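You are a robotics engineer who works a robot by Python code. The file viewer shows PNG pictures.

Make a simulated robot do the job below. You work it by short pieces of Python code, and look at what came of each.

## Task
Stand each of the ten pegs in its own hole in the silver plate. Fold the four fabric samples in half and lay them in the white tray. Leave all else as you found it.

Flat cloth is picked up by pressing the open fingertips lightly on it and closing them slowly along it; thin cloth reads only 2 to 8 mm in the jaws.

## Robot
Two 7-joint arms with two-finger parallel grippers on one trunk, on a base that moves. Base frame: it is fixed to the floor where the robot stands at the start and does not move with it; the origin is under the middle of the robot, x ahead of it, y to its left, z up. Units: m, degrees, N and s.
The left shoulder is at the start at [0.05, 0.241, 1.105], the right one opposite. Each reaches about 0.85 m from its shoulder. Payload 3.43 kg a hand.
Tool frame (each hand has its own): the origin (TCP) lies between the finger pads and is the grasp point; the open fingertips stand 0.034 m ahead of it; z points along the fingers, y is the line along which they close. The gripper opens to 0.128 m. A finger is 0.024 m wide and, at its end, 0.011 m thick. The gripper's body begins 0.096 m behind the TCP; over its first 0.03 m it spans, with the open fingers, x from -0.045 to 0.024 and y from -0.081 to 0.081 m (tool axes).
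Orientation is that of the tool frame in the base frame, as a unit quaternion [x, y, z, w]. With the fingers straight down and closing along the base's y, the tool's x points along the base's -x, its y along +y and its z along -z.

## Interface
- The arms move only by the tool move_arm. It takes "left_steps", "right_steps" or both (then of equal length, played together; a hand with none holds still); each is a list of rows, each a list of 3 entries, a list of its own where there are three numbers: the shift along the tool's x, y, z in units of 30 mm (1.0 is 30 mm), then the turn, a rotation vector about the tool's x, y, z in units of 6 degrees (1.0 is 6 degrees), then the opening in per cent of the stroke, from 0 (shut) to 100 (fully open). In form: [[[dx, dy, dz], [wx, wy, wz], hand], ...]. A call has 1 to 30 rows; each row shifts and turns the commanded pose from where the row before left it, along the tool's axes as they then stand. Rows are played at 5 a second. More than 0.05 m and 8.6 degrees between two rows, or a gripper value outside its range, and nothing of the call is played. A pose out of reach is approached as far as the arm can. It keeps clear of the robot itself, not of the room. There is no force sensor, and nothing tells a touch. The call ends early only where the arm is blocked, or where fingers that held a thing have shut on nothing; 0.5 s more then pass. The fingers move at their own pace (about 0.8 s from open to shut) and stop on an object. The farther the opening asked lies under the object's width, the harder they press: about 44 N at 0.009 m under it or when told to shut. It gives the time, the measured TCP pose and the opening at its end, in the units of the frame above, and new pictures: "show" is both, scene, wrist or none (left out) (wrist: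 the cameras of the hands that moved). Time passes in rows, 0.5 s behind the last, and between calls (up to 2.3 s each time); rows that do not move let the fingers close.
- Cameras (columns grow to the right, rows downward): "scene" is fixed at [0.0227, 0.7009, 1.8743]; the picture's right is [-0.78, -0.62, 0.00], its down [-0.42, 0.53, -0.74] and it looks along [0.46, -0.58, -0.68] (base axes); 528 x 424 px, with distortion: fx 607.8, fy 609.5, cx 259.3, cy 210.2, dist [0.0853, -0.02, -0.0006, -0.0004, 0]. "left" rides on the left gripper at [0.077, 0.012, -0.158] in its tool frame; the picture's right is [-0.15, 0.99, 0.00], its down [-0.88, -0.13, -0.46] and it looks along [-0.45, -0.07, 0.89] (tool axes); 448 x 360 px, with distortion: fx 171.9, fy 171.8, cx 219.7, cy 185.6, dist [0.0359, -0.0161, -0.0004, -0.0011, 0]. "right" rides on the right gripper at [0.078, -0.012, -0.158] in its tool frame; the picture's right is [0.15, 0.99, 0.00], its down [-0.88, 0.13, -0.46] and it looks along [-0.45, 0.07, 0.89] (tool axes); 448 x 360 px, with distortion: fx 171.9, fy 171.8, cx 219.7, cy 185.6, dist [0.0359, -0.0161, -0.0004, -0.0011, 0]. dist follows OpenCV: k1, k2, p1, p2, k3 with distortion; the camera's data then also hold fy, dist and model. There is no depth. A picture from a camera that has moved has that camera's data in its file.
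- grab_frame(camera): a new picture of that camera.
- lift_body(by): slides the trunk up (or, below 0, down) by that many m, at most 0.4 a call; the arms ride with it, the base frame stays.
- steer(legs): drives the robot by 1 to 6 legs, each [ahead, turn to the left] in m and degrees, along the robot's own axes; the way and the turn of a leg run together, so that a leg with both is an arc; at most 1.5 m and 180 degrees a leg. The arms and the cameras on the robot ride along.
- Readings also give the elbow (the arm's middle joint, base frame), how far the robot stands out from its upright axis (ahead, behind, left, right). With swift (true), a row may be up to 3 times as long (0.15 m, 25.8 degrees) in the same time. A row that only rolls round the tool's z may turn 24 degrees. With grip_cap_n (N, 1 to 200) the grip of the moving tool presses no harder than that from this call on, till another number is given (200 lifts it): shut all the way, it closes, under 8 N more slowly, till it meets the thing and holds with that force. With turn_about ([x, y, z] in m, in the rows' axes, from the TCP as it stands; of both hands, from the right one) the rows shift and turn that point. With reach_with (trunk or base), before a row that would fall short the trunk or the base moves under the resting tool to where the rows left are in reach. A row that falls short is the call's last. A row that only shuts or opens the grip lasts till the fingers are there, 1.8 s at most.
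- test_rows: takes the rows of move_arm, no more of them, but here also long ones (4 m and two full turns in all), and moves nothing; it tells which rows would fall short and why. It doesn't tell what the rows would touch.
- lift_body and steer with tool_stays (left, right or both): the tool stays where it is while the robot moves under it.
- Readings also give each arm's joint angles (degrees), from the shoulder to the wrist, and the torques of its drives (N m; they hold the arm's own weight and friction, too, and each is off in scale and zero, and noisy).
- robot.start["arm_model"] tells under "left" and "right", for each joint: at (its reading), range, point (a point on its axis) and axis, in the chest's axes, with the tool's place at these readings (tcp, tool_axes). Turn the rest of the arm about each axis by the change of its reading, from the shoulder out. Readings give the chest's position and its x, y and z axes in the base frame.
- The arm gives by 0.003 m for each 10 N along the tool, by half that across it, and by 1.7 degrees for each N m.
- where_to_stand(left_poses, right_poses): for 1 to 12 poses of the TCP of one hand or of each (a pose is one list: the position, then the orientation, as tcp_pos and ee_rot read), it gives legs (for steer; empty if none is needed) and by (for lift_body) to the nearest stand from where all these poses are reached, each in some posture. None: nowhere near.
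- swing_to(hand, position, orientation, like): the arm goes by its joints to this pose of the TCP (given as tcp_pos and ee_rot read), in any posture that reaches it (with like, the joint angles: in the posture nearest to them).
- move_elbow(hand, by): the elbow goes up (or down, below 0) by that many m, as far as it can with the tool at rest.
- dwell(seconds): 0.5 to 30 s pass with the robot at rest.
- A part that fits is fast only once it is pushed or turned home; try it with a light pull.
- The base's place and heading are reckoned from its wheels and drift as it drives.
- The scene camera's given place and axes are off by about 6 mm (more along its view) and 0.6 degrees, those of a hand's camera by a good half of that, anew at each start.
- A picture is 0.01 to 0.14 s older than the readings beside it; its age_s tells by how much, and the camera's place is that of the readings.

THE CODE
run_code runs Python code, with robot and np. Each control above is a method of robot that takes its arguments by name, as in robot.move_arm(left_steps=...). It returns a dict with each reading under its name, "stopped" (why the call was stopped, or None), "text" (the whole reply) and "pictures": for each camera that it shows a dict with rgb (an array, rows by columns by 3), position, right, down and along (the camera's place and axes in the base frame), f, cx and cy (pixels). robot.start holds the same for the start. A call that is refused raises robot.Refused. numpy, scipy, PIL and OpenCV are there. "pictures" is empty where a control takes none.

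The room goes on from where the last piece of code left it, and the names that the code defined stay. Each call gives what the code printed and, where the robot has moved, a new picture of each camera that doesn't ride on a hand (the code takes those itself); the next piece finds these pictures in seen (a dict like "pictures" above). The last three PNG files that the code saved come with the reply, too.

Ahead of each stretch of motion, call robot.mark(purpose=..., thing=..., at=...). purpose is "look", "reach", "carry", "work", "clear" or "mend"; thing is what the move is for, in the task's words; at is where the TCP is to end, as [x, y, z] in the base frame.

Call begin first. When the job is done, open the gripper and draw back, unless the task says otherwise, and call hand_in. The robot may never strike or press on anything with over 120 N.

Request:
begin()

```text
The code runs in /workdir/runs/start0.
t: 0.0
left_tcp_pos: [0.4382, 0.0491, 1.0331]
left_ee_rot: [-0.001, 1.0, 0.001, 0.0]
left_width: 0.1279
left_joint angles: [112.5, 19.1, -89.5, 88.9, -68.7, 98.1, -108.4]
left_joint torques: [13.48, 0.9, 5.43, -1.74, 0.03, -0.05, 0.0]
left_elbow: [0.327, 0.324, 1.22]
right_tcp_pos: [0.2342, -0.5753, 0.9848]
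right_ee_rot: [-0.001, 1.0, -0.001, 0.0]
right_width: 0.1279
right_joint angles: [115.2, 5.3, 85.1, 106.2, 65.3, 85.2, 68.4]
right_joint torques: [9.42, -3.44, -5.99, -2.37, 0.01, -0.04, -0.04]
right_elbow: [0.327, -0.289, 1.237]
trunk travel left (down, up): [-0.276, 0.125]
robot x, y, heading: [0.002, 0.0021, -0.1]
stands out: [0.48, 0.28, 0.38, 0.66]
chest position: [-0.0, 0.0, 1.1048]
chest axes: [[1.0, 0.0, 0.0], [0.0, 1.0, 0.0], [0.0, 0.0, 1.0]]
at 0 s; pictures: scene
```

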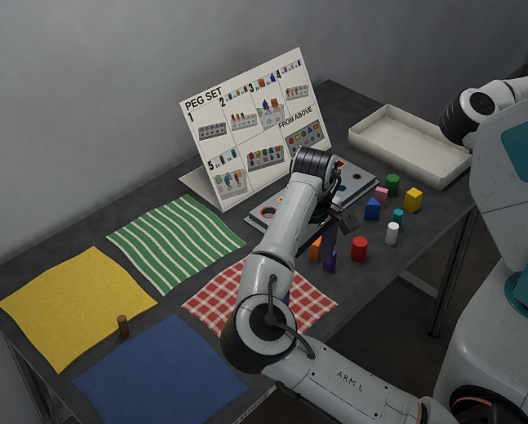

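```python
import numpy as np, cv2
from PIL import Image
print(robot.start.keys())
for k,v in robot.start.items():
    if k not in('pictures',): print(k, v)
def save(p,name,scale=1,crop=None):
    im=p['rgb'] if isinstance(p,dict) else p
    if crop: im=im[crop[1]:crop[3],crop[0]:crop[2]]
    im=cv2.resize(im,None,fx=scale,fy=scale,interpolation=cv2.INTER_CUBIC)
    Image.fromarray(im).save(name)
r=robot.grab_frame(camera='scene'); print(r.keys()); print({k:v for k,v in r['pictures']['scene'].items() if k!='rgb'})
S0=r['pictures']['scene']
L0=robot.grab_frame(camera='left')['pictures']['left']
R0=robot.grab_frame(camera='right')['pictures']['right']
print({k:v for k,v in L0.items() if k!='rgb'})
save(S0,'s.png',2.5);save(L0,'l.png',2.5);save(R0,'r.png',2.5)
```

```text
dict_keys(['stopped', 'text', 't', 'left_tcp_pos', 'left_ee_rot', 'left_width', 'left_joint angles', 'left_joint torques', 'left_elbow', 'right_tcp_pos', 'right_ee_rot', 'right_width', 'right_joint angles', 'right_joint torques', 'right_elbow', 'trunk travel left (down, up)', 'robot x, y, heading', 'stands out', 'chest position', 'chest axes', 'pictures', 'arm_model'])
stopped None
text t: 0.0
left_tcp_pos: [0.4382, 0.0491, 1.0331]
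left_ee_rot: [-0.001, 1.0, 0.001, 0.0]
left_width: 0.1279
left_joint angles: [112.5, 19.1, -89.5, 88.9, -68.7, 98.1, -108.4]
left_joint torques: [13.48, 0.9, 5.43, -1.74, 0.03, -0.05, 0.0]
left_elbow: [0.327, 0.324, 1.22]
right_tcp_pos: [0.2342, -0.5753, 0.9848]
right_ee_rot: [-0.001, 1.0, -0.001, 0.0]
right_width: 0.1279
right_joint angles: [115.2, 5.3, 85.1, 106.2, 65.3, 85.2, 68.4]
right_joint torques: [9.42, -3.44, -5.99, -2.37, 0.01, -0.04, -0.04]
right_elbow: [0.327, -0.289, 1.237]
trunk travel left (down, up): [-0.276, 0.125]
robot x, y, heading: [0.002, 0.0021, -0.1]
stands out: [0.48, 0.28, 0.38, 0.66]
chest position: [-0.0, 0.0, 1.1048]
chest axes: [[1.0, 0.0, 0.0], [0.0, 1.0, 0.0], [0.0, 0.0, 1.0]]
t 0.0
left_tcp_pos [0.4382, 0.0491, 1.0331]
left_ee_rot [-0.001, 1.0, 0.001, 0.0]
left_width 0.1279
left_joint angles [112.5, 19.1, -89.5, 88.9, -68.7, 98.1, -108.4]
left_joint torques [13.48, 0.9, 5.43, -1.74, 0.03, -0.05, 0.0]
left_elbow [0.327, 0.324, 1.22]
right_tcp_pos [0.2342, -0.5753, 0.9848]
right_ee_rot [-0.001, 1.0, -0.001, 0.0]
right_width 0.1279
right_joint angles [115.2, 5.3, 85.1, 106.2, 65.3, 85.2, 68.4]
right_joint torques [9.42, -3.44, -5.99, -2.37, 0.01, -0.04, -0.04]
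right_elbow [0.327, -0.289, 1.237]
trunk travel left (down, up) [-0.276, 0.125]
robot x, y, heading [0.002, 0.0021, -0.1]
stands out [0.48, 0.28, 0.38, 0.66]
chest position [-0.0, 0.0, 1.1048]
chest axes [[1.0, 0.0, 0.0], [0.0, 1.0, 0.0], [0.0, 0.0, 1.0]]
arm_model {'left': {'at': [112.53, 19.09, -89.46, 88.94, -68.7, 98.15, -108.42], 'range': [[-66.0, 170.0], [-23.0, 147.0], [-147.0, 147.0], [2.0, 144.0], [-164.0, 164.0], [-115.0, 115.0], [-172.0, 172.0]], 'point': [[0.05, 0.1767, 0.0], [0.05, 0.2411, 0.0], [0.1312, 0.2716, 0.0337], [0.3266, 0.3236, 0.1149], [0.3741, 0.2404, 0.1356], [0.4383, 0.0489, 0.1643], [0.4382, 0.0489, 0.1093]], 'axis': [[0.0, -1.0, 0.0], [-0.3832, 0.0, 0.9237], [-0.8729, -0.327, -0.3621], [0.386, -0.0088, -0.9225], [-0.3145, 0.9388, -0.1406], [0.9482, 0.3176, -0.0001], [0.0005, -0.0011, 1.0]], 'slides': [False, False, False, False, False, False, False], 'tcp': [0.4381, 0.0491, -0.0717], 'tool_axes': [[-1.0, -0.0018, 0.0005], [-0.0018, 1.0, 0.0011], [-0.0005, 0.0011, -1.0]]}, 'right': {'at': [115.19, 5.26, 85.13, 106.18, 65.28, 85.24, 68.38], 'range': [[-66.0, 170.0], [-23.0, 147.0], [-147.0, 147.0], [2.0, 144.0], [-164.0, 164.0], [-115.0, 115.0], [-172.0, 172.0]], 'point': [[0.05, -0.1768, 0.0], [0.05, -0.2412, 0.0], [0.1338, -0.2497, 0.0394], [0.327, -0.2894, 0.1321], [0.3085, -0.3857, 0.1327], [0.234, -0.5749, 0.116], [0.2341, -0.575, 0.061]], 'axis': [[0.0, -1.0, 0.0], [0.4256, 0.0, -0.9049], [0.9011, -0.0917, 0.4238], [0.4171, -0.0845, -0.9049], [-0.3652, -0.9273, -0.0817], [0.9304, -0.3665, 0.001], [0.0005, -0.0015, -1.0]], 'slides': [False, False, False, False, False, False, False], 'tcp': [0.2341, -0.5753, -0.12], 'tool_axes': [[-1.0, -0.002, -0.0004], [-0.002, 1.0, -0.0015], [0.0005, -0.0015, -1.0]]}}
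dict_keys(['stopped', 'text', 'taken', 'pictures'])
{'position': array([0.0227, 0.7009, 1.8743]), 'right': array([-0.7816, -0.6237,  0.    ]), 'down': array([-0.4216,  0.5283, -0.737 ]), 'along': array([ 0.4597, -0.5761, -0.6759]), 'f': 607.8, 'cx': 259.3, 'cy': 210.2, 'fy': 609.5, 'dist': array([ 0.0853, -0.02  , -0.0006, -0.0004,  0.    ]), 'model': 'radial', 'age_s': 0.069}
{'position': array([0.3616, 0.0595, 1.1915]), 'right': array([0.1444, 0.9895, 0.0012]), 'down': array([ 0.8807, -0.1291,  0.4558]), 'along': array([ 0.4511, -0.0647, -0.8901]), 'f': 171.9, 'cx': 219.7, 'cy': 185.6, 'fy': 171.8, 'dist': array([ 0.0359, -0.0161, -0.0004, -0.0011,  0.    ]), 'model': 'radial', 'age_s': 0.045}
at 0 s; pictures: s.png, l.png, r.png
```

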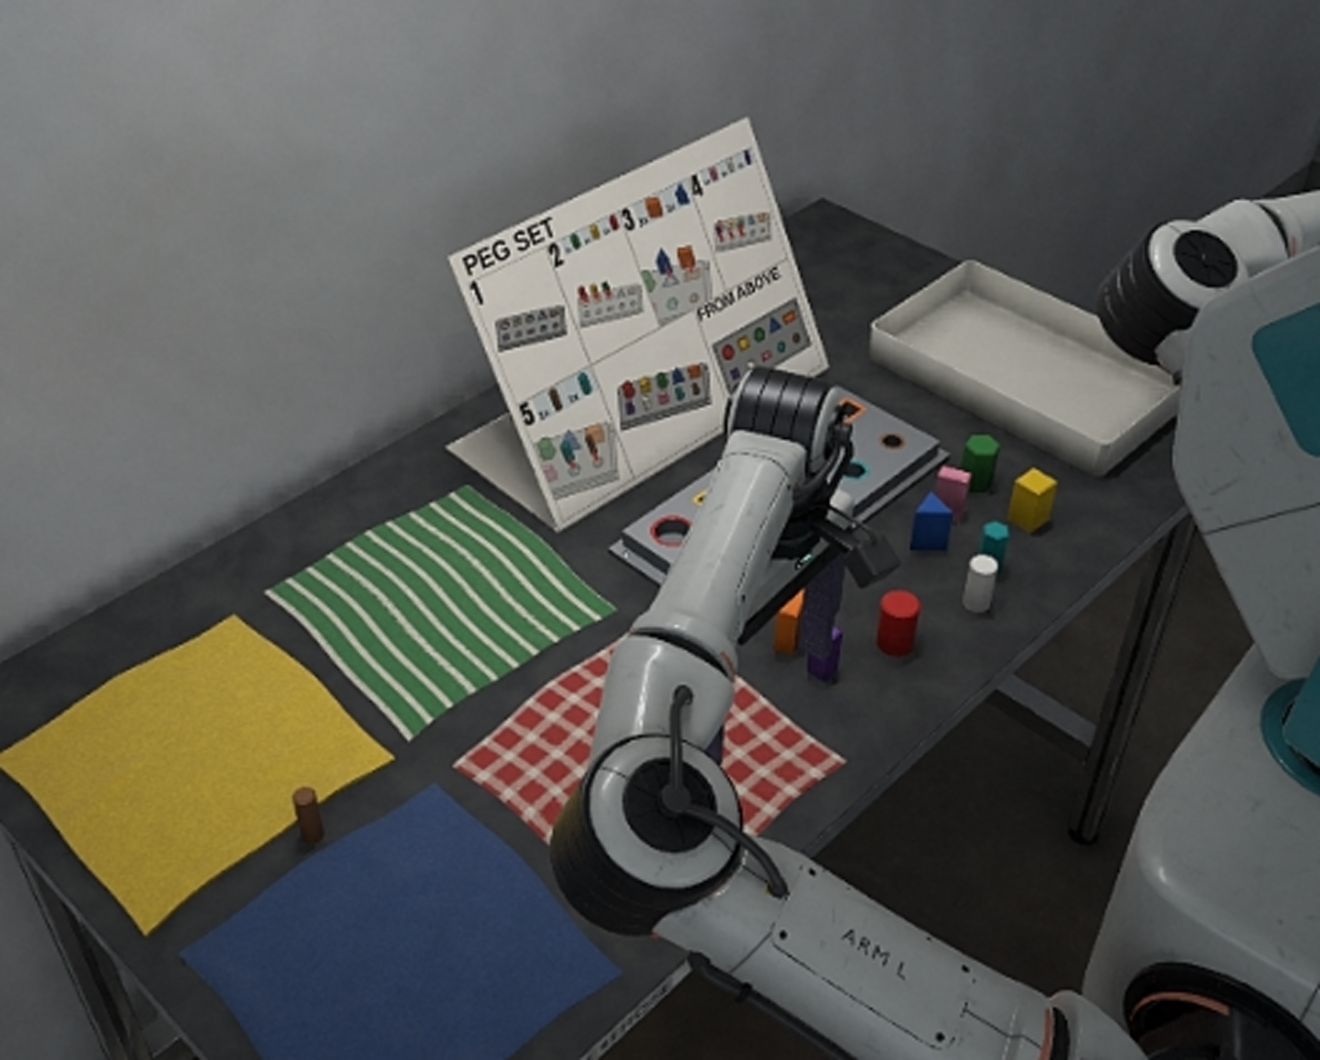

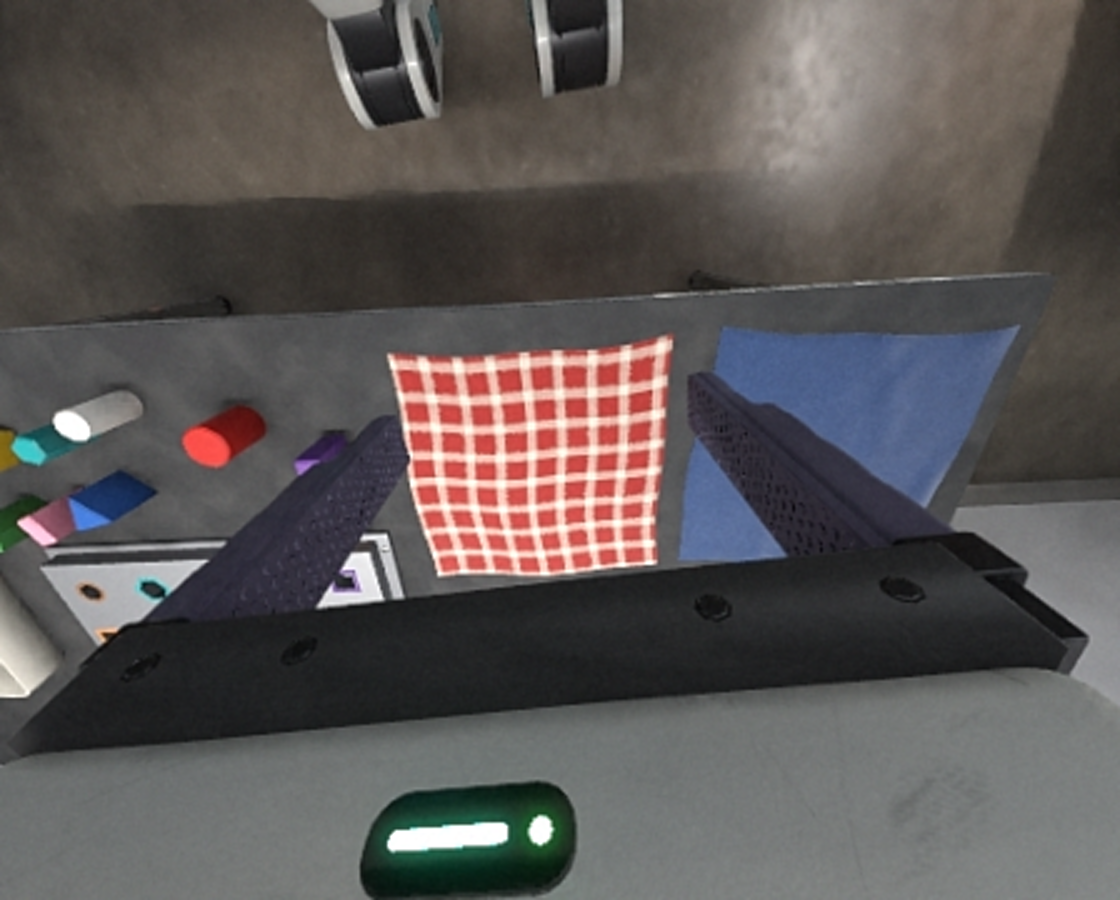

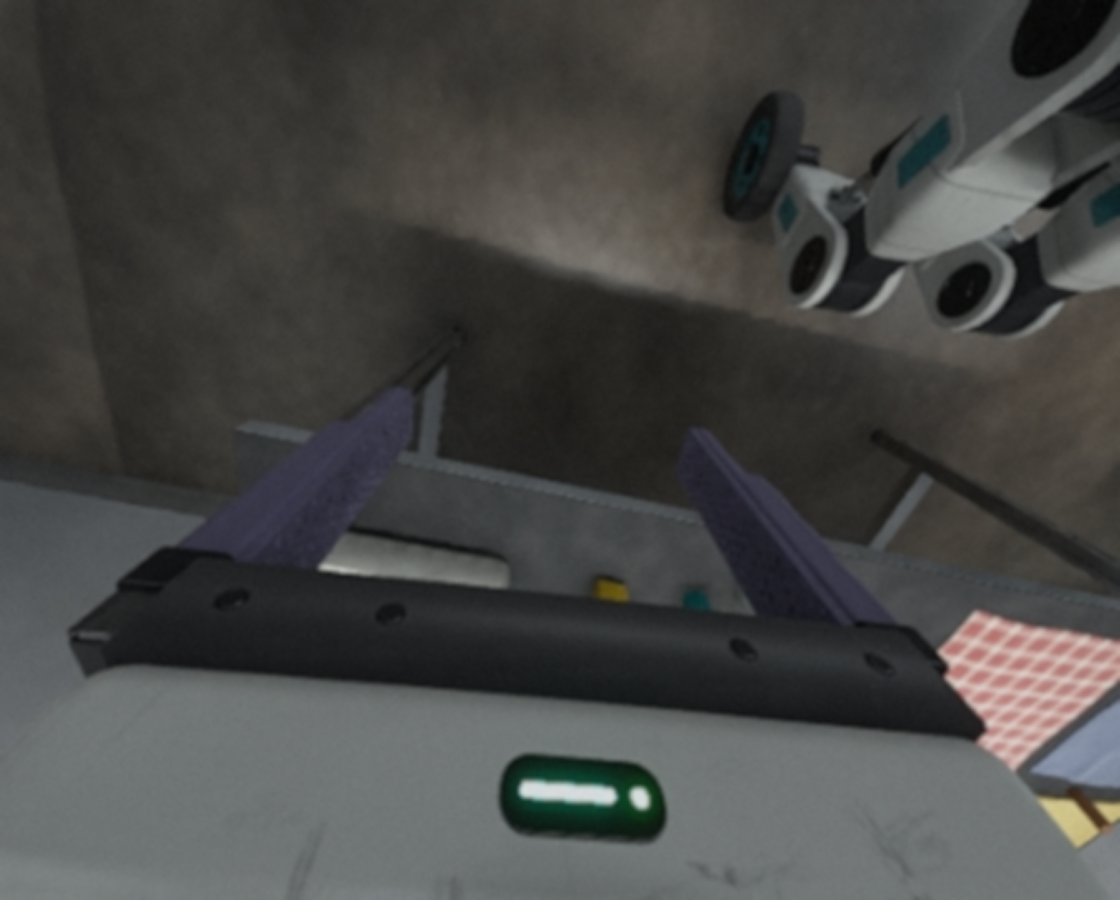

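```python
def grab(cam,n=8):
    ps=[robot.grab_frame(camera=cam)['pictures'][cam] for _ in range(n)]
    p=dict(ps[-1]); p['rgb']=np.clip(np.mean([q['rgb'].astype(float) for q in ps],0)+.5,0,255).astype(np.uint8)
    p['std']=np.std([q['rgb'].astype(float) for q in ps],0).mean()
    return p
S0=grab('scene',16); L0=grab('left',16); R0=grab('right',8)
print(S0['std'],L0['std'],R0['std'])
save(S0,'a.png',7,(170,40,340,220))
save(S0,'b.png',6,(235,140,445,290))
save(L0,'c.png',6,(0,120,200,290))
print(robot.dwell.__doc__, [a for a in dir(robot) if not a.startswith('_')])
```

```text
0.7642481561359088 3.8432720822144373 3.3756430187289936
None ['Refused', 'start']
at 0 s; pictures: a.png, b.png, c.png
```

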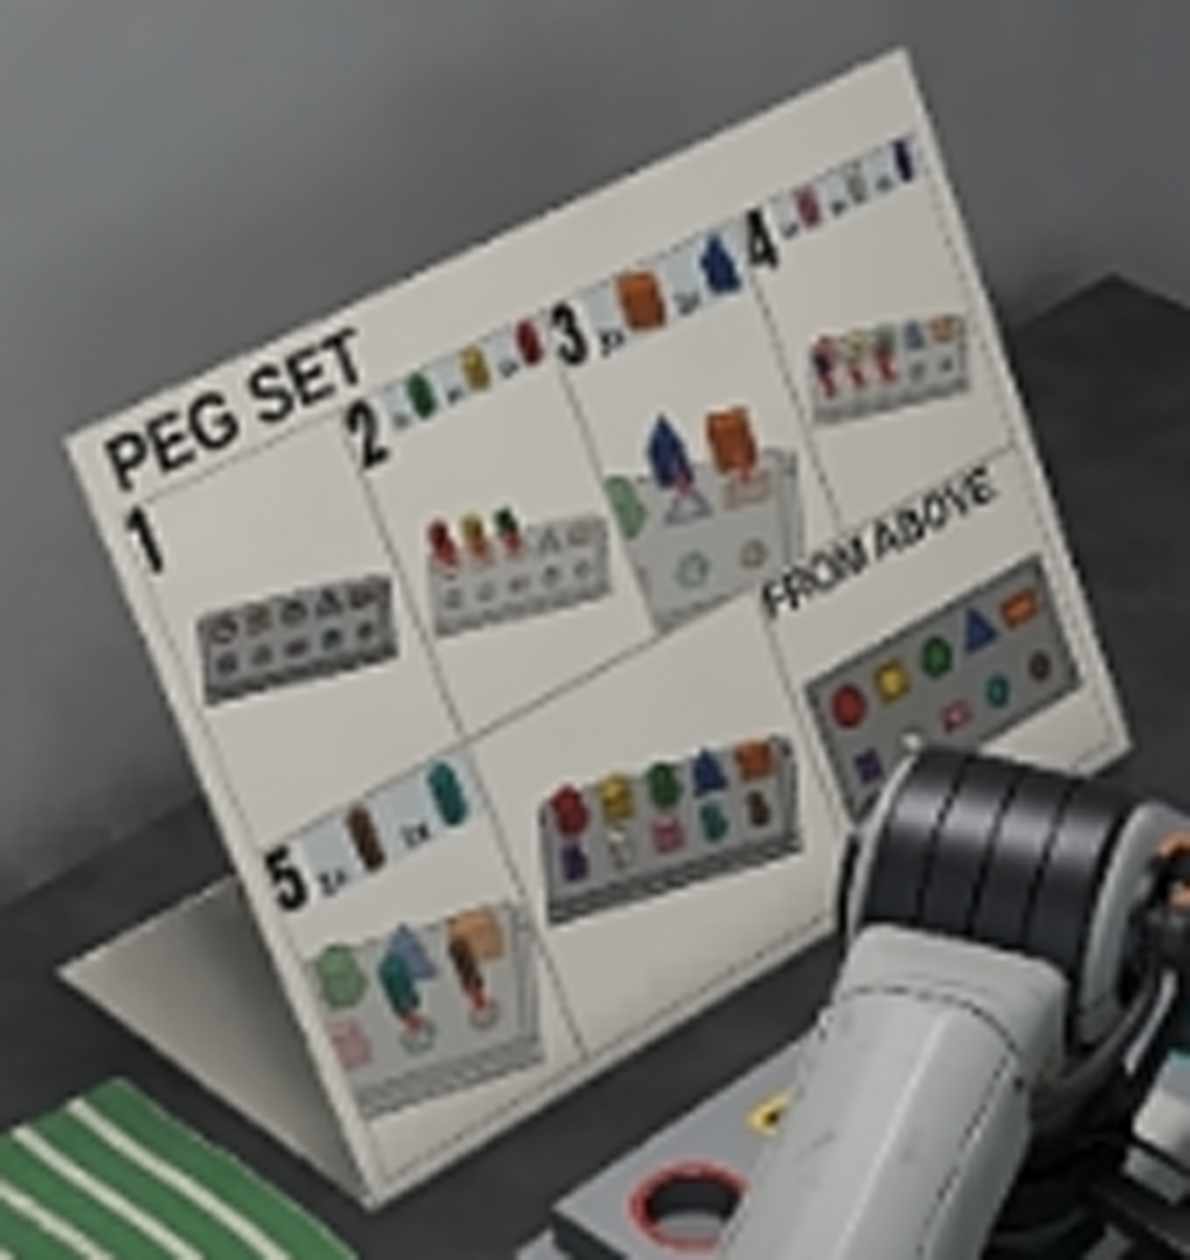

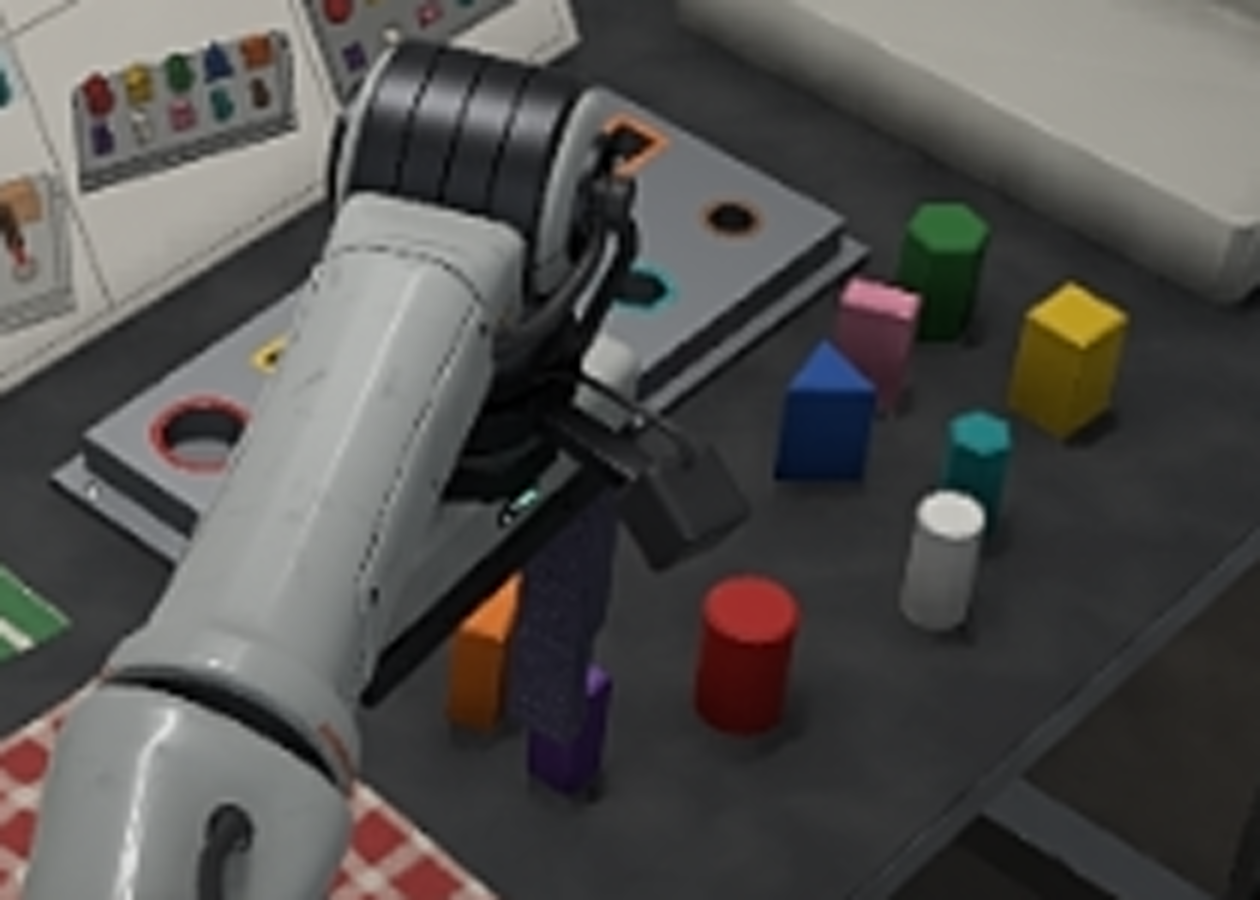

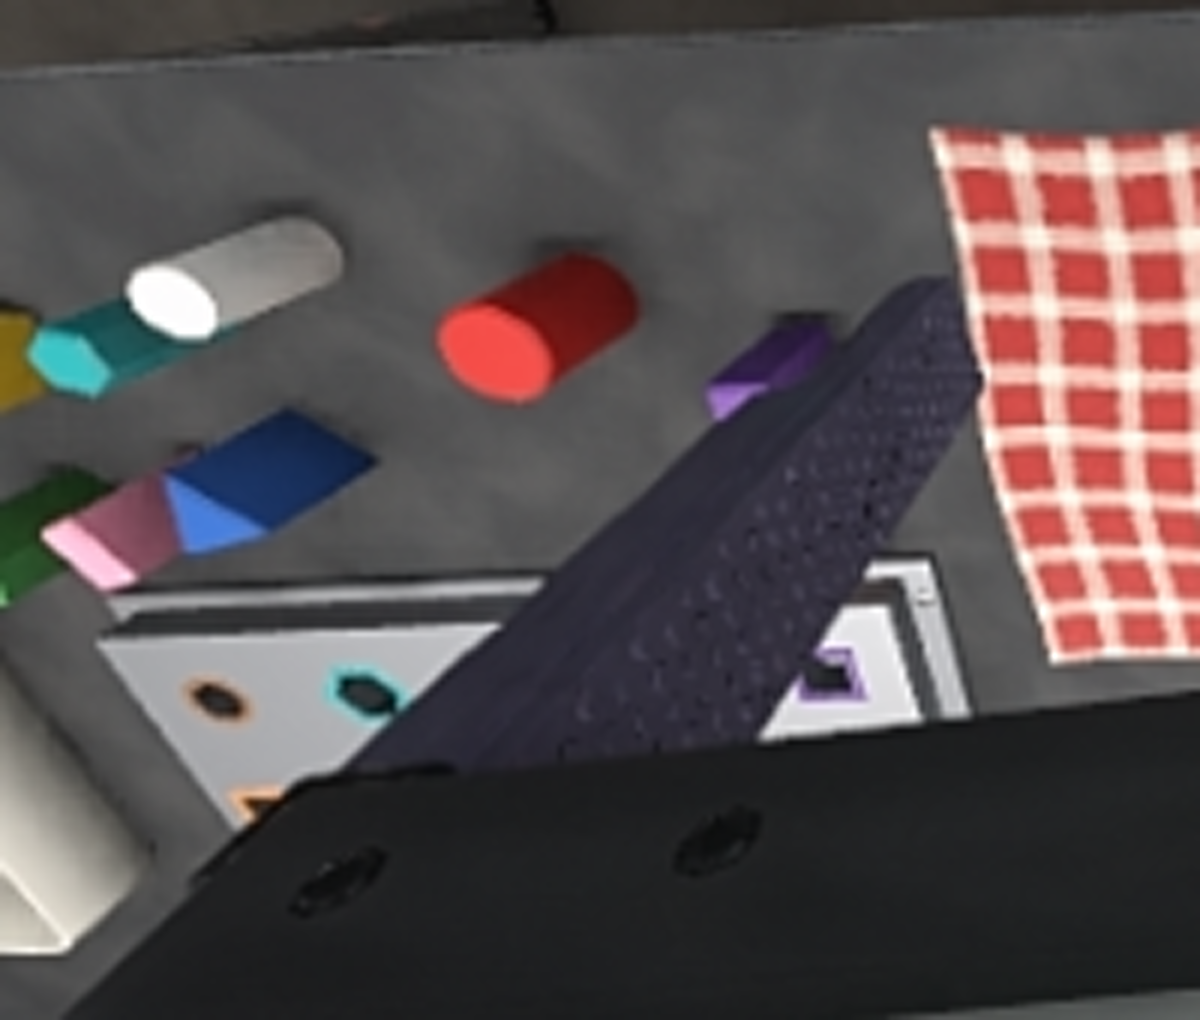

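```python
from scipy.spatial.transform import Rotation as Rot
from scipy.optimize import least_squares
np.set_printoptions(precision=4,suppress=True,linewidth=160)
def Kof(p): return np.array([[p['f'],0,p['cx']],[0,p['fy'],p['cy']],[0,0,1.]])
def Rof(p):
    M=np.array([p['right'],p['down'],p['along']],float).T
    u,s,vt=np.linalg.svd(M); return u@vt
def ray(p,uv):
    uv=np.array(uv,float).reshape(-1,1,2)
    n=cv2.undistortPointsIter(uv,Kof(p),np.array(p['dist'],float),None,None,(cv2.TERM_CRITERIA_COUNT|cv2.TERM_CRITERIA_EPS,50,1e-10)).reshape(-1,2)
    d=np.c_[n,np.ones(len(n))]@Rof(p).T
    d/=np.linalg.norm(d,axis=1,keepdims=True)
    return d
def proj(p,X):
    X=np.array(X,float).reshape(-1,3)
    c=(X-p['position'])@Rof(p)
    x=c[:,0]/c[:,2]; y=c[:,1]/c[:,2]; k1,k2,p1,p2,k3=p['dist']
    r2=x*x+y*y; rad=1+k1*r2+k2*r2**2+k3*r2**3
    xd=x*rad+2*p1*x*y+p2*(r2+2*x*x); yd=y*rad+p1*(r2+2*y*y)+2*p2*x*y
    return np.c_[p['f']*xd+p['cx'],p['fy']*yd+p['cy']]
def onz(p,uv,z):
    d=ray(p,uv); t=(z-p['position'][2])/d[:,2]
    return (p['position']+d*t[:,None]).squeeze()
def tri(obs):
    A=np.zeros((3,3));b=np.zeros(3)
    for p,uv in obs:
        d=ray(p,uv)[0]; M=np.eye(3)-np.outer(d,d); A+=M; b+=M@p['position']
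    X=np.linalg.solve(A,b)
    return X,[ (proj(p,X)[0]-np.array(uv)).round(1) for p,uv in obs]
def U(x,y,s,ox=0,oy=0): return ((x+.5)/s-.5+ox,(y+.5)/s-.5+oy)
sb=lambda x,y:U(x,y,6,235,140); lc=lambda x,y:U(x,y,6,0,120); s25=lambda x,y:U(x,y,2.5)
pts={'redtop':(sb(750,607),lc(495,353)),'whitetop':(sb(950,514),lc(172,300)),'tealtop':(sb(979,433),lc(70,362)),
'brownhole':(sb(731,217),lc(218,700)),'platecorner':(sb(845,220),lc(98,641)),'pinktop':(sb(880,297),lc(90,553)),
'redcloth_nr':(s25(845,762),s25(388,353)),'redcloth_fl':(s25(454,766),s25(657,563)),'blue_fr':(s25(436,784),s25(679,560)),'blue_nr':(s25(622,973),s25(723,326))}
for k,(a,b) in pts.items(): print(k,*tri([(S0,a),(L0,b)]))
```

```text
redtop [ 0.4819 -0.2702  0.8233] [array([ 1.2, -2.5]), array([ 3.4, -1.2])]
whitetop [ 0.4294 -0.3157  0.874 ] [array([-0.5, -3. ]), array([ 2.8, -3.1])]
tealtop [ 0.4421 -0.3567  0.8799] [array([-1.1, -2.7]), array([ 1.7, -3.4])]
brownhole [ 0.5829 -0.397   0.8865] [array([-0.6, -0.1]), array([-0.5, -0.4])]
platecorner [ 0.5523 -0.4364  0.8774] [array([-1.6, -0.8]), array([-1.1, -1.7])]
pinktop [ 0.5053 -0.3816  0.8966] [array([-1.3, -1.1]), array([-0.5, -2. ])]
redcloth_nr [ 0.4358 -0.1108  0.7608] [array([0.9, 0. ]), array([0.7, 0.6])]
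redcloth_fl [0.6992 0.136  0.7985] [array([-0.9, -2.1]), array([ 0.2, -1.8])]
blue_fr [0.6972 0.1608 0.7995] [array([-1. , -2.1]), array([ 0.2, -1.8])]
blue_nr [0.4483 0.2022 0.7942] [array([-0.1, -0.1]), array([-0. , -0.1])]
at 0 s; pictures: none, as the robot has not moved
```

```python
save(R0,'a.png',8,(320,220,448,350))
save(R0,'b.png',6,(80,150,310,270))
save(L0,'c.png',4,(140,90,448,250))
```

```text
at 0 s; pictures: a.png, b.png, c.png
```

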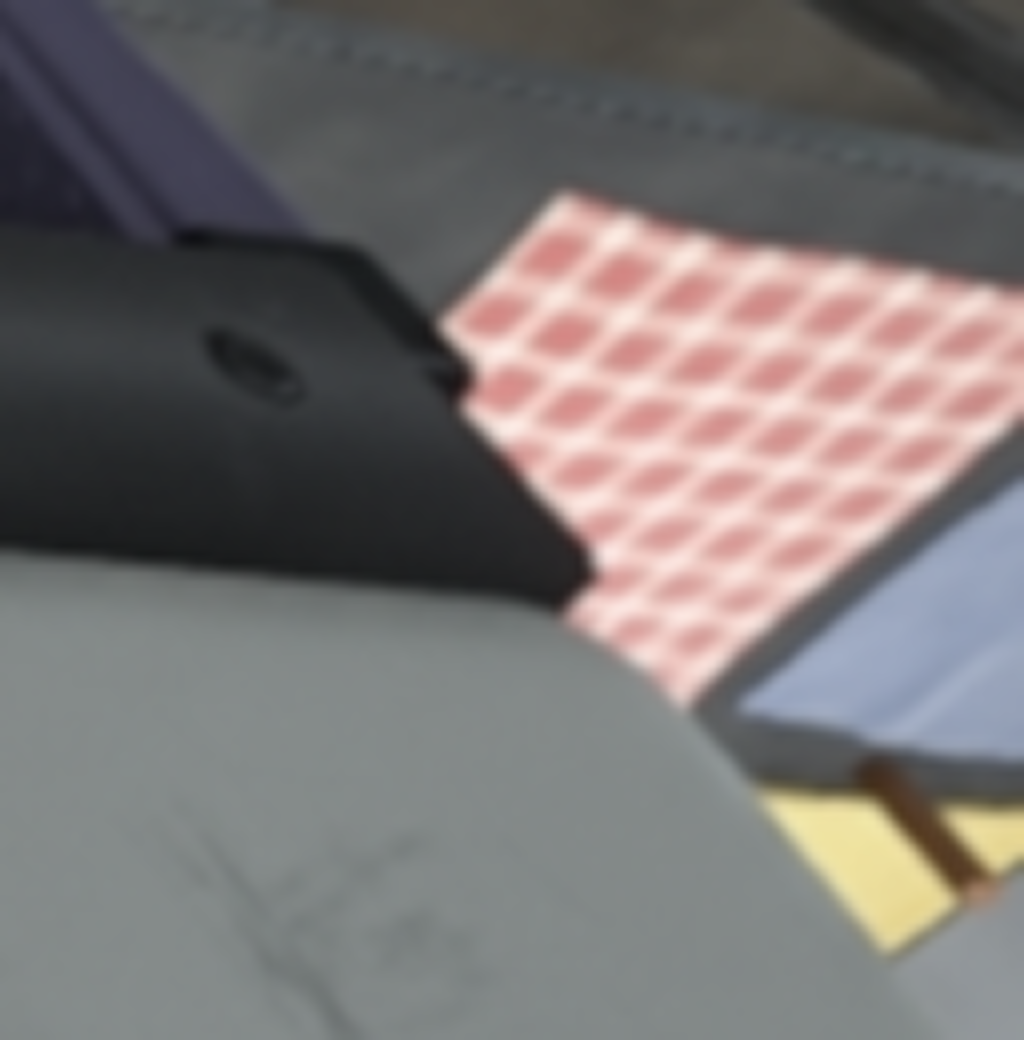

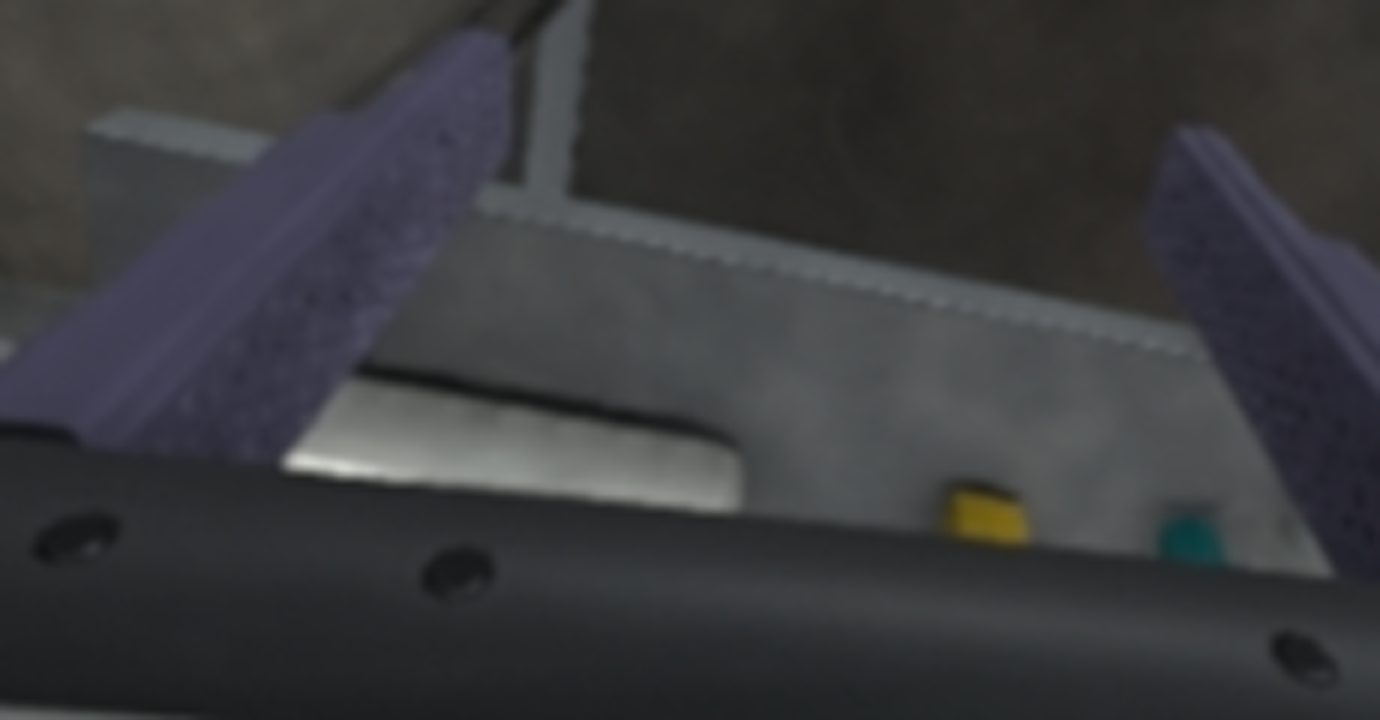

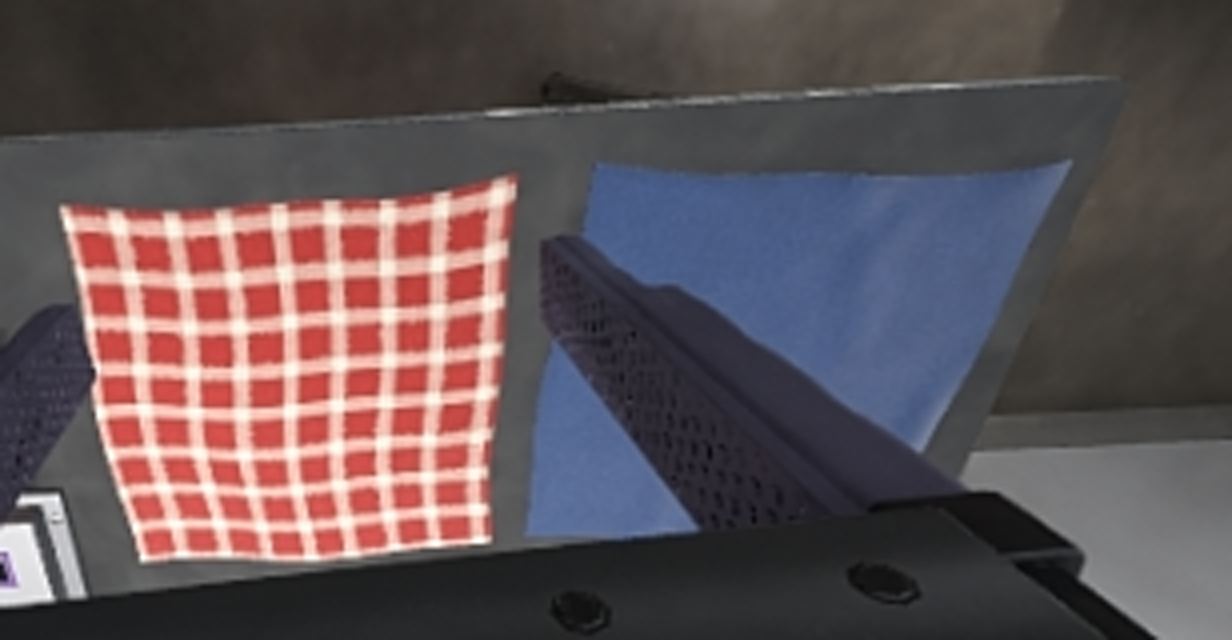

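```python
ra=lambda x,y:U(x,y,8,320,220); lc2=lambda x,y:U(x,y,4,140,90)
for k,(a,b,c) in {'red_nr':(s25(845,762),lc2(61,206),ra(563,188)),'red_fl':(s25(454,766),lc2(491,542),ra(688,712)),'blue_fr':(s25(436,784),lc2(526,534),ra(733,712))}.items():
    print(k,*tri([(S0,a),(L0,b),(R0,c)])); print('  LR',*tri([(L0,b),(R0,c)]));print('  SR',*tri([(S0,a),(R0,c)]))
print('brown top',*tri([(S0,s25(305,796)),(R0,ra(980,893))]))
def ortho(p,z,xr,yr,res=0.001):
    xs=np.arange(xr[1],xr[0],-res); ys=np.arange(yr[1],yr[0],-res)
    X,Y=np.meshgrid(xs,ys,indexing='ij')
    P=np.c_[X.ravel(),Y.ravel(),np.full(X.size,z)]
    uv=proj(p,P); c=(P-p['position'])@Rof(p)
    bad=(c[:,2]<0.02)|(np.hypot(c[:,0],c[:,1])>1.8*c[:,2]); uv[bad]=-100
    uv=uv.reshape(X.shape+(2,)).astype(np.float32)
    return cv2.remap(p['rgb'],uv[...,0],uv[...,1],cv2.INTER_CUBIC)
def grid(im,xr,yr,res,step=0.1):
    im=im.copy()
    for x in np.arange(np.ceil(xr[0]/step)*step,xr[1],step):
        r=int(round((xr[1]-x)/res)); ov=im.copy(); cv2.line(ov,(0,r),(im.shape[1],r),(0,255,255),1); im=cv2.addWeighted(ov,.35,im,.65,0); cv2.putText(im,'%.2f'%x,(2,r-2),0,.45,(0,255,255),1)
    for y in np.arange(np.ceil(yr[0]/step)*step,yr[1],step):
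        r=int(round((yr[1]-y)/res)); ov=im.copy(); cv2.line(ov,(r,0),(r,im.shape[0]),(0,255,255),1); im=cv2.addWeighted(ov,.35,im,.65,0); cv2.putText(im,'%.2f'%y,(r+2,12),0,.45,(0,255,255),1)
    return im
xr=(0.3,1.15);yr=(-0.95,0.65)
save(grid(ortho(S0,0.80,xr,yr,0.0011),xr,yr,0.0011),'a.png')
save(grid(ortho(L0,0.80,xr,yr,0.0011),xr,yr,0.0011),'b.png')
```

```text
red_nr [ 0.4283 -0.091   0.7986] [array([ 0.3, -3.5]), array([ 2.7, -0.4]), array([-0.2, -1.7])]
  LR [ 0.4282 -0.0952  0.8044] [array([-0. ,  0.4]), array([ 0.2, -0.3])]
  SR [ 0.4294 -0.0862  0.7965] [array([-1.3, -1.8]), array([ 0.5, -1.8])]
red_fl [0.6974 0.1364 0.8037] [array([-0.7, -3.1]), array([ 0.8, -1.3]), array([-0.3, -1. ])]
  LR [0.6974 0.1332 0.8079] [array([ 0. , -0.2]), array([-0. ,  0.2])]
  SR [0.6961 0.1384 0.8029] [array([-0.8, -2. ]), array([ 0.2, -1.4])]
blue_fr [0.6967 0.1606 0.802 ] [array([-0.9, -2.8]), array([ 0.5, -0.8]), array([-0.1, -1.2])]
  LR [0.6975 0.1582 0.8053] [array([-0. ,  0.2]), array([ 0. , -0.2])]
  SR [0.6958 0.1617 0.8015] [array([-0.9, -2.1]), array([ 0.2, -1.5])]
brown top [0.7366 0.2652 0.8543] [array([-0.5, -1.2]), array([ 0.1, -0.8])]
at 0 s; pictures: a.png, b.png
```

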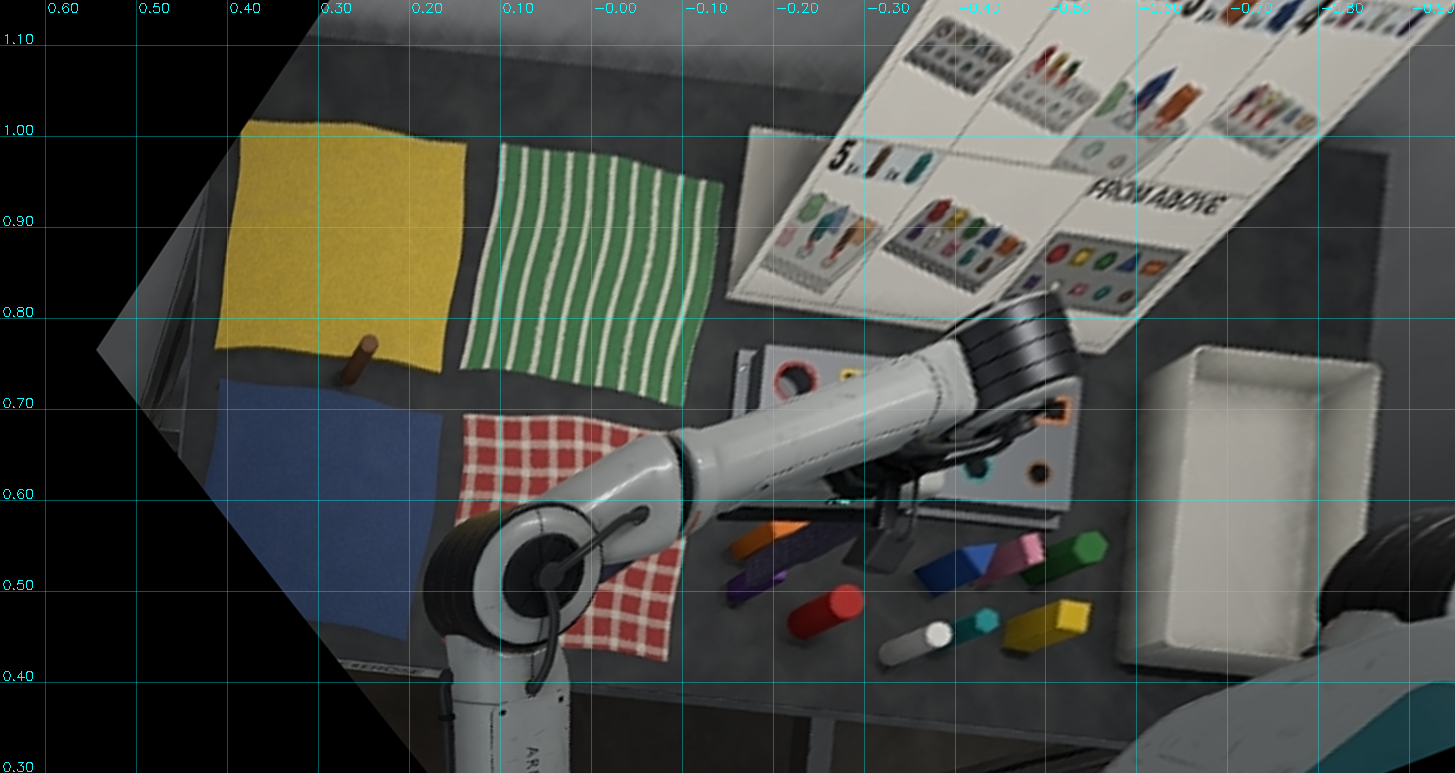

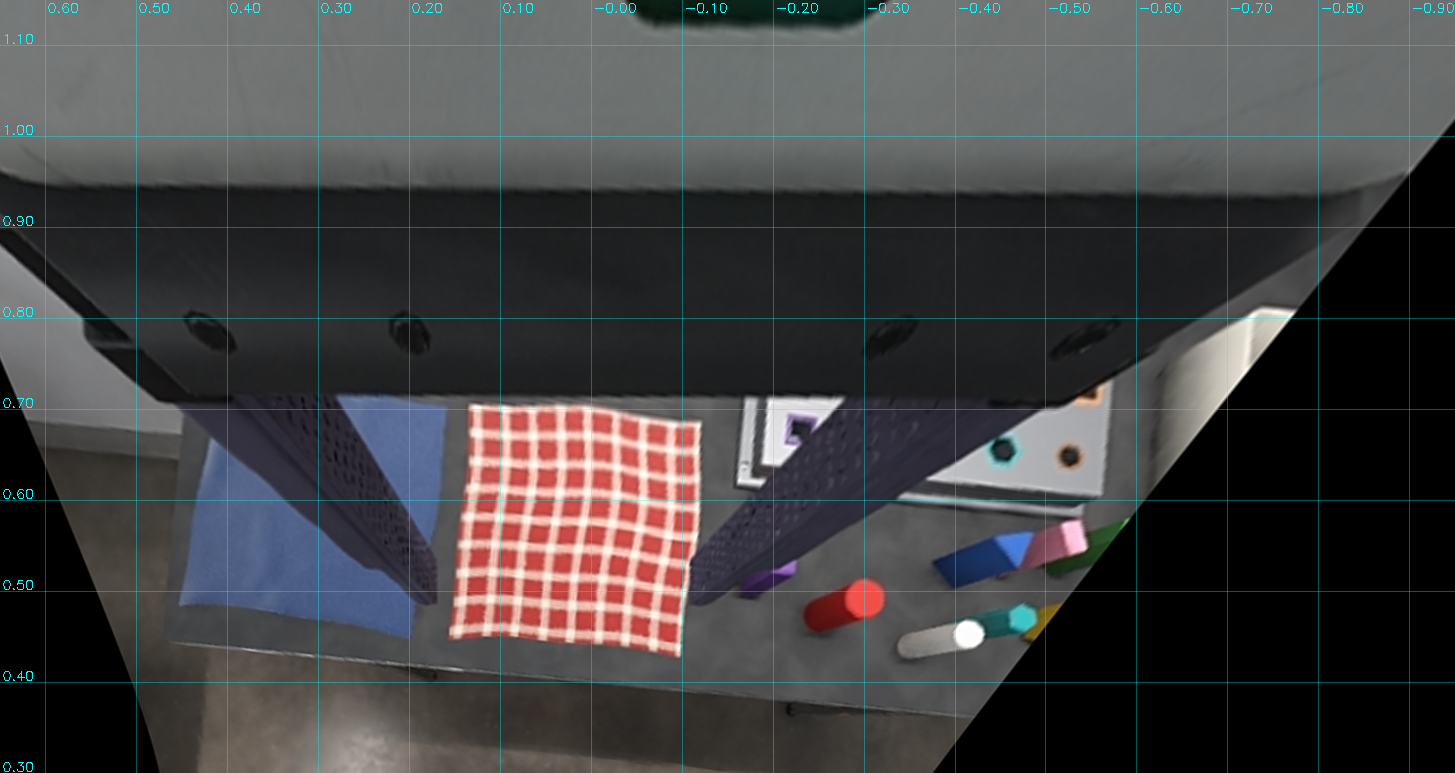

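```python
def ony(p,uv,y):
    d=ray(p,uv)[0]; t=(y-p['position'][1])/d[1]; return p['position']+d*t
for q in [(1175,460),(1200,320),(1250,630),(1160,770),(1130,850),(1090,980),(1160,890)]:
    print(q,[ony(S0,s25(*q),y).round(3) for y in(-0.12,-0.06,0,0.06,0.12)])
print('knee R',tri([(L0,s25(400,122)),(R0,s25(845,312))]))
print('knee L',tri([(L0,s25(580,92)),(R0,s25(1015,335))]))
print('wheel',onz(R0,s25(750,215),0.1),onz(R0,s25(765,155),0.1))
print('feet',onz(S0,s25(1083,836),0),onz(L0,s25(225,303),0),onz(L0,s25(697,279),0),onz(R0,s25(457,335),0),onz(R0,s25(877,437),0))
print('edge',onz(L0,s25(0,329),.803),onz(L0,s25(1050,275),.803),onz(R0,U(88,130,6,80,150),.803))
def Q(yaw,tilt=0):
    # fingers down, tool x pointing to -x turned by yaw (deg)
    return (Rot.from_euler('z',yaw,degrees=True)*Rot.from_quat([0,1,0,0]))
poses=[[0.72,-0.22,0.86,0,1,0,0],[0.70,-0.48,0.86,0,1,0,0],[0.44,-0.33,0.84,0,1,0,0],[0.70,-0.48,0.93,0,1,0,0]]
print(robot.where_to_stand(right_poses=poses))
print(robot.where_to_stand(left_poses=poses))
save(np.clip(S0['rgb']*1.5,0,255).astype(np.uint8),'a.png',3,(300,60,528,424))
save(np.clip(R0['rgb']*1.5,0,255).astype(np.uint8),'b.png',4,(250,0,448,180))
```

```text
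(1175, 460) [array([ 0.235, -0.12 ,  1.224]), array([ 0.219, -0.06 ,  1.271]), array([0.204, 0.   , 1.319]), array([0.188, 0.06 , 1.366]), array([0.173, 0.12 , 1.414])]
(1200, 320) [array([ 0.245, -0.12 ,  1.33 ]), array([ 0.229, -0.06 ,  1.369]), array([0.213, 0.   , 1.409]), array([0.196, 0.06 , 1.449]), array([0.18 , 0.12 , 1.489])]
(1250, 630) [array([ 0.155, -0.12 ,  1.115]), array([ 0.145, -0.06 ,  1.17 ]), array([0.135, 0.   , 1.226]), array([0.126, 0.06 , 1.281]), array([0.116, 0.12 , 1.337])]
(1160, 770) [array([ 0.178, -0.12 ,  0.945]), array([ 0.167, -0.06 ,  1.013]), array([0.156, 0.   , 1.081]), array([0.144, 0.06 , 1.149]), array([0.133, 0.12 , 1.217])]
(1130, 850) [array([ 0.18 , -0.12 ,  0.841]), array([ 0.168, -0.06 ,  0.917]), array([ 0.157, -0.   ,  0.992]), array([0.145, 0.06 , 1.068]), array([0.134, 0.12 , 1.143])]
(1090, 980) [array([ 0.176, -0.12 ,  0.652]), array([ 0.165, -0.06 ,  0.741]), array([0.153, 0.   , 0.831]), array([0.142, 0.06 , 0.92 ]), array([0.131, 0.12 , 1.009])]
(1160, 890) [array([ 0.148, -0.12 ,  0.815]), array([ 0.139, -0.06 ,  0.893]), array([0.13, 0.  , 0.97]), array([0.121, 0.06 , 1.048]), array([0.112, 0.12 , 1.125])]
knee R (array([ 0.1864, -0.1228,  0.4369]), [array([-0. , -0.5]), array([-0.3,  0.3])])
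knee L (array([0.187 , 0.1272, 0.4607]), [array([ 0.5, -3.8]), array([-2.5,  2.1])])
wheel [ 0.0471 -0.1833  0.1   ] [-0.054  -0.1912  0.1   ]
feet [ 0.3719 -0.7683  0.    ] [ 0.3828 -0.7849  0.    ] [0.4964 0.4179 0.    ] [ 0.4008 -0.7931  0.    ] [0.5095 0.4097 0.    ]
edge [ 0.3605 -0.417   0.803 ] [0.4453 0.4623 0.803 ] [ 0.3352 -0.8262  0.803 ]
{'stopped': None, 'text': 'legs: [[0.225, 0.0]]\nby: 0.1', 'legs': [[0.225, 0.0]], 'by': 0.1, 'pictures': {}}
{'stopped': None, 'text': 'legs: [[0.0, -68.2], [0.4039, 0.0], [0.0, 38.2]]\nby: 0.1', 'legs': [[0.0, -68.2], [0.4039, 0.0], [0.0, 38.2]], 'by': 0.1, 'pictures': {}}
at 0 s; pictures: scene, a.png, b.png
```

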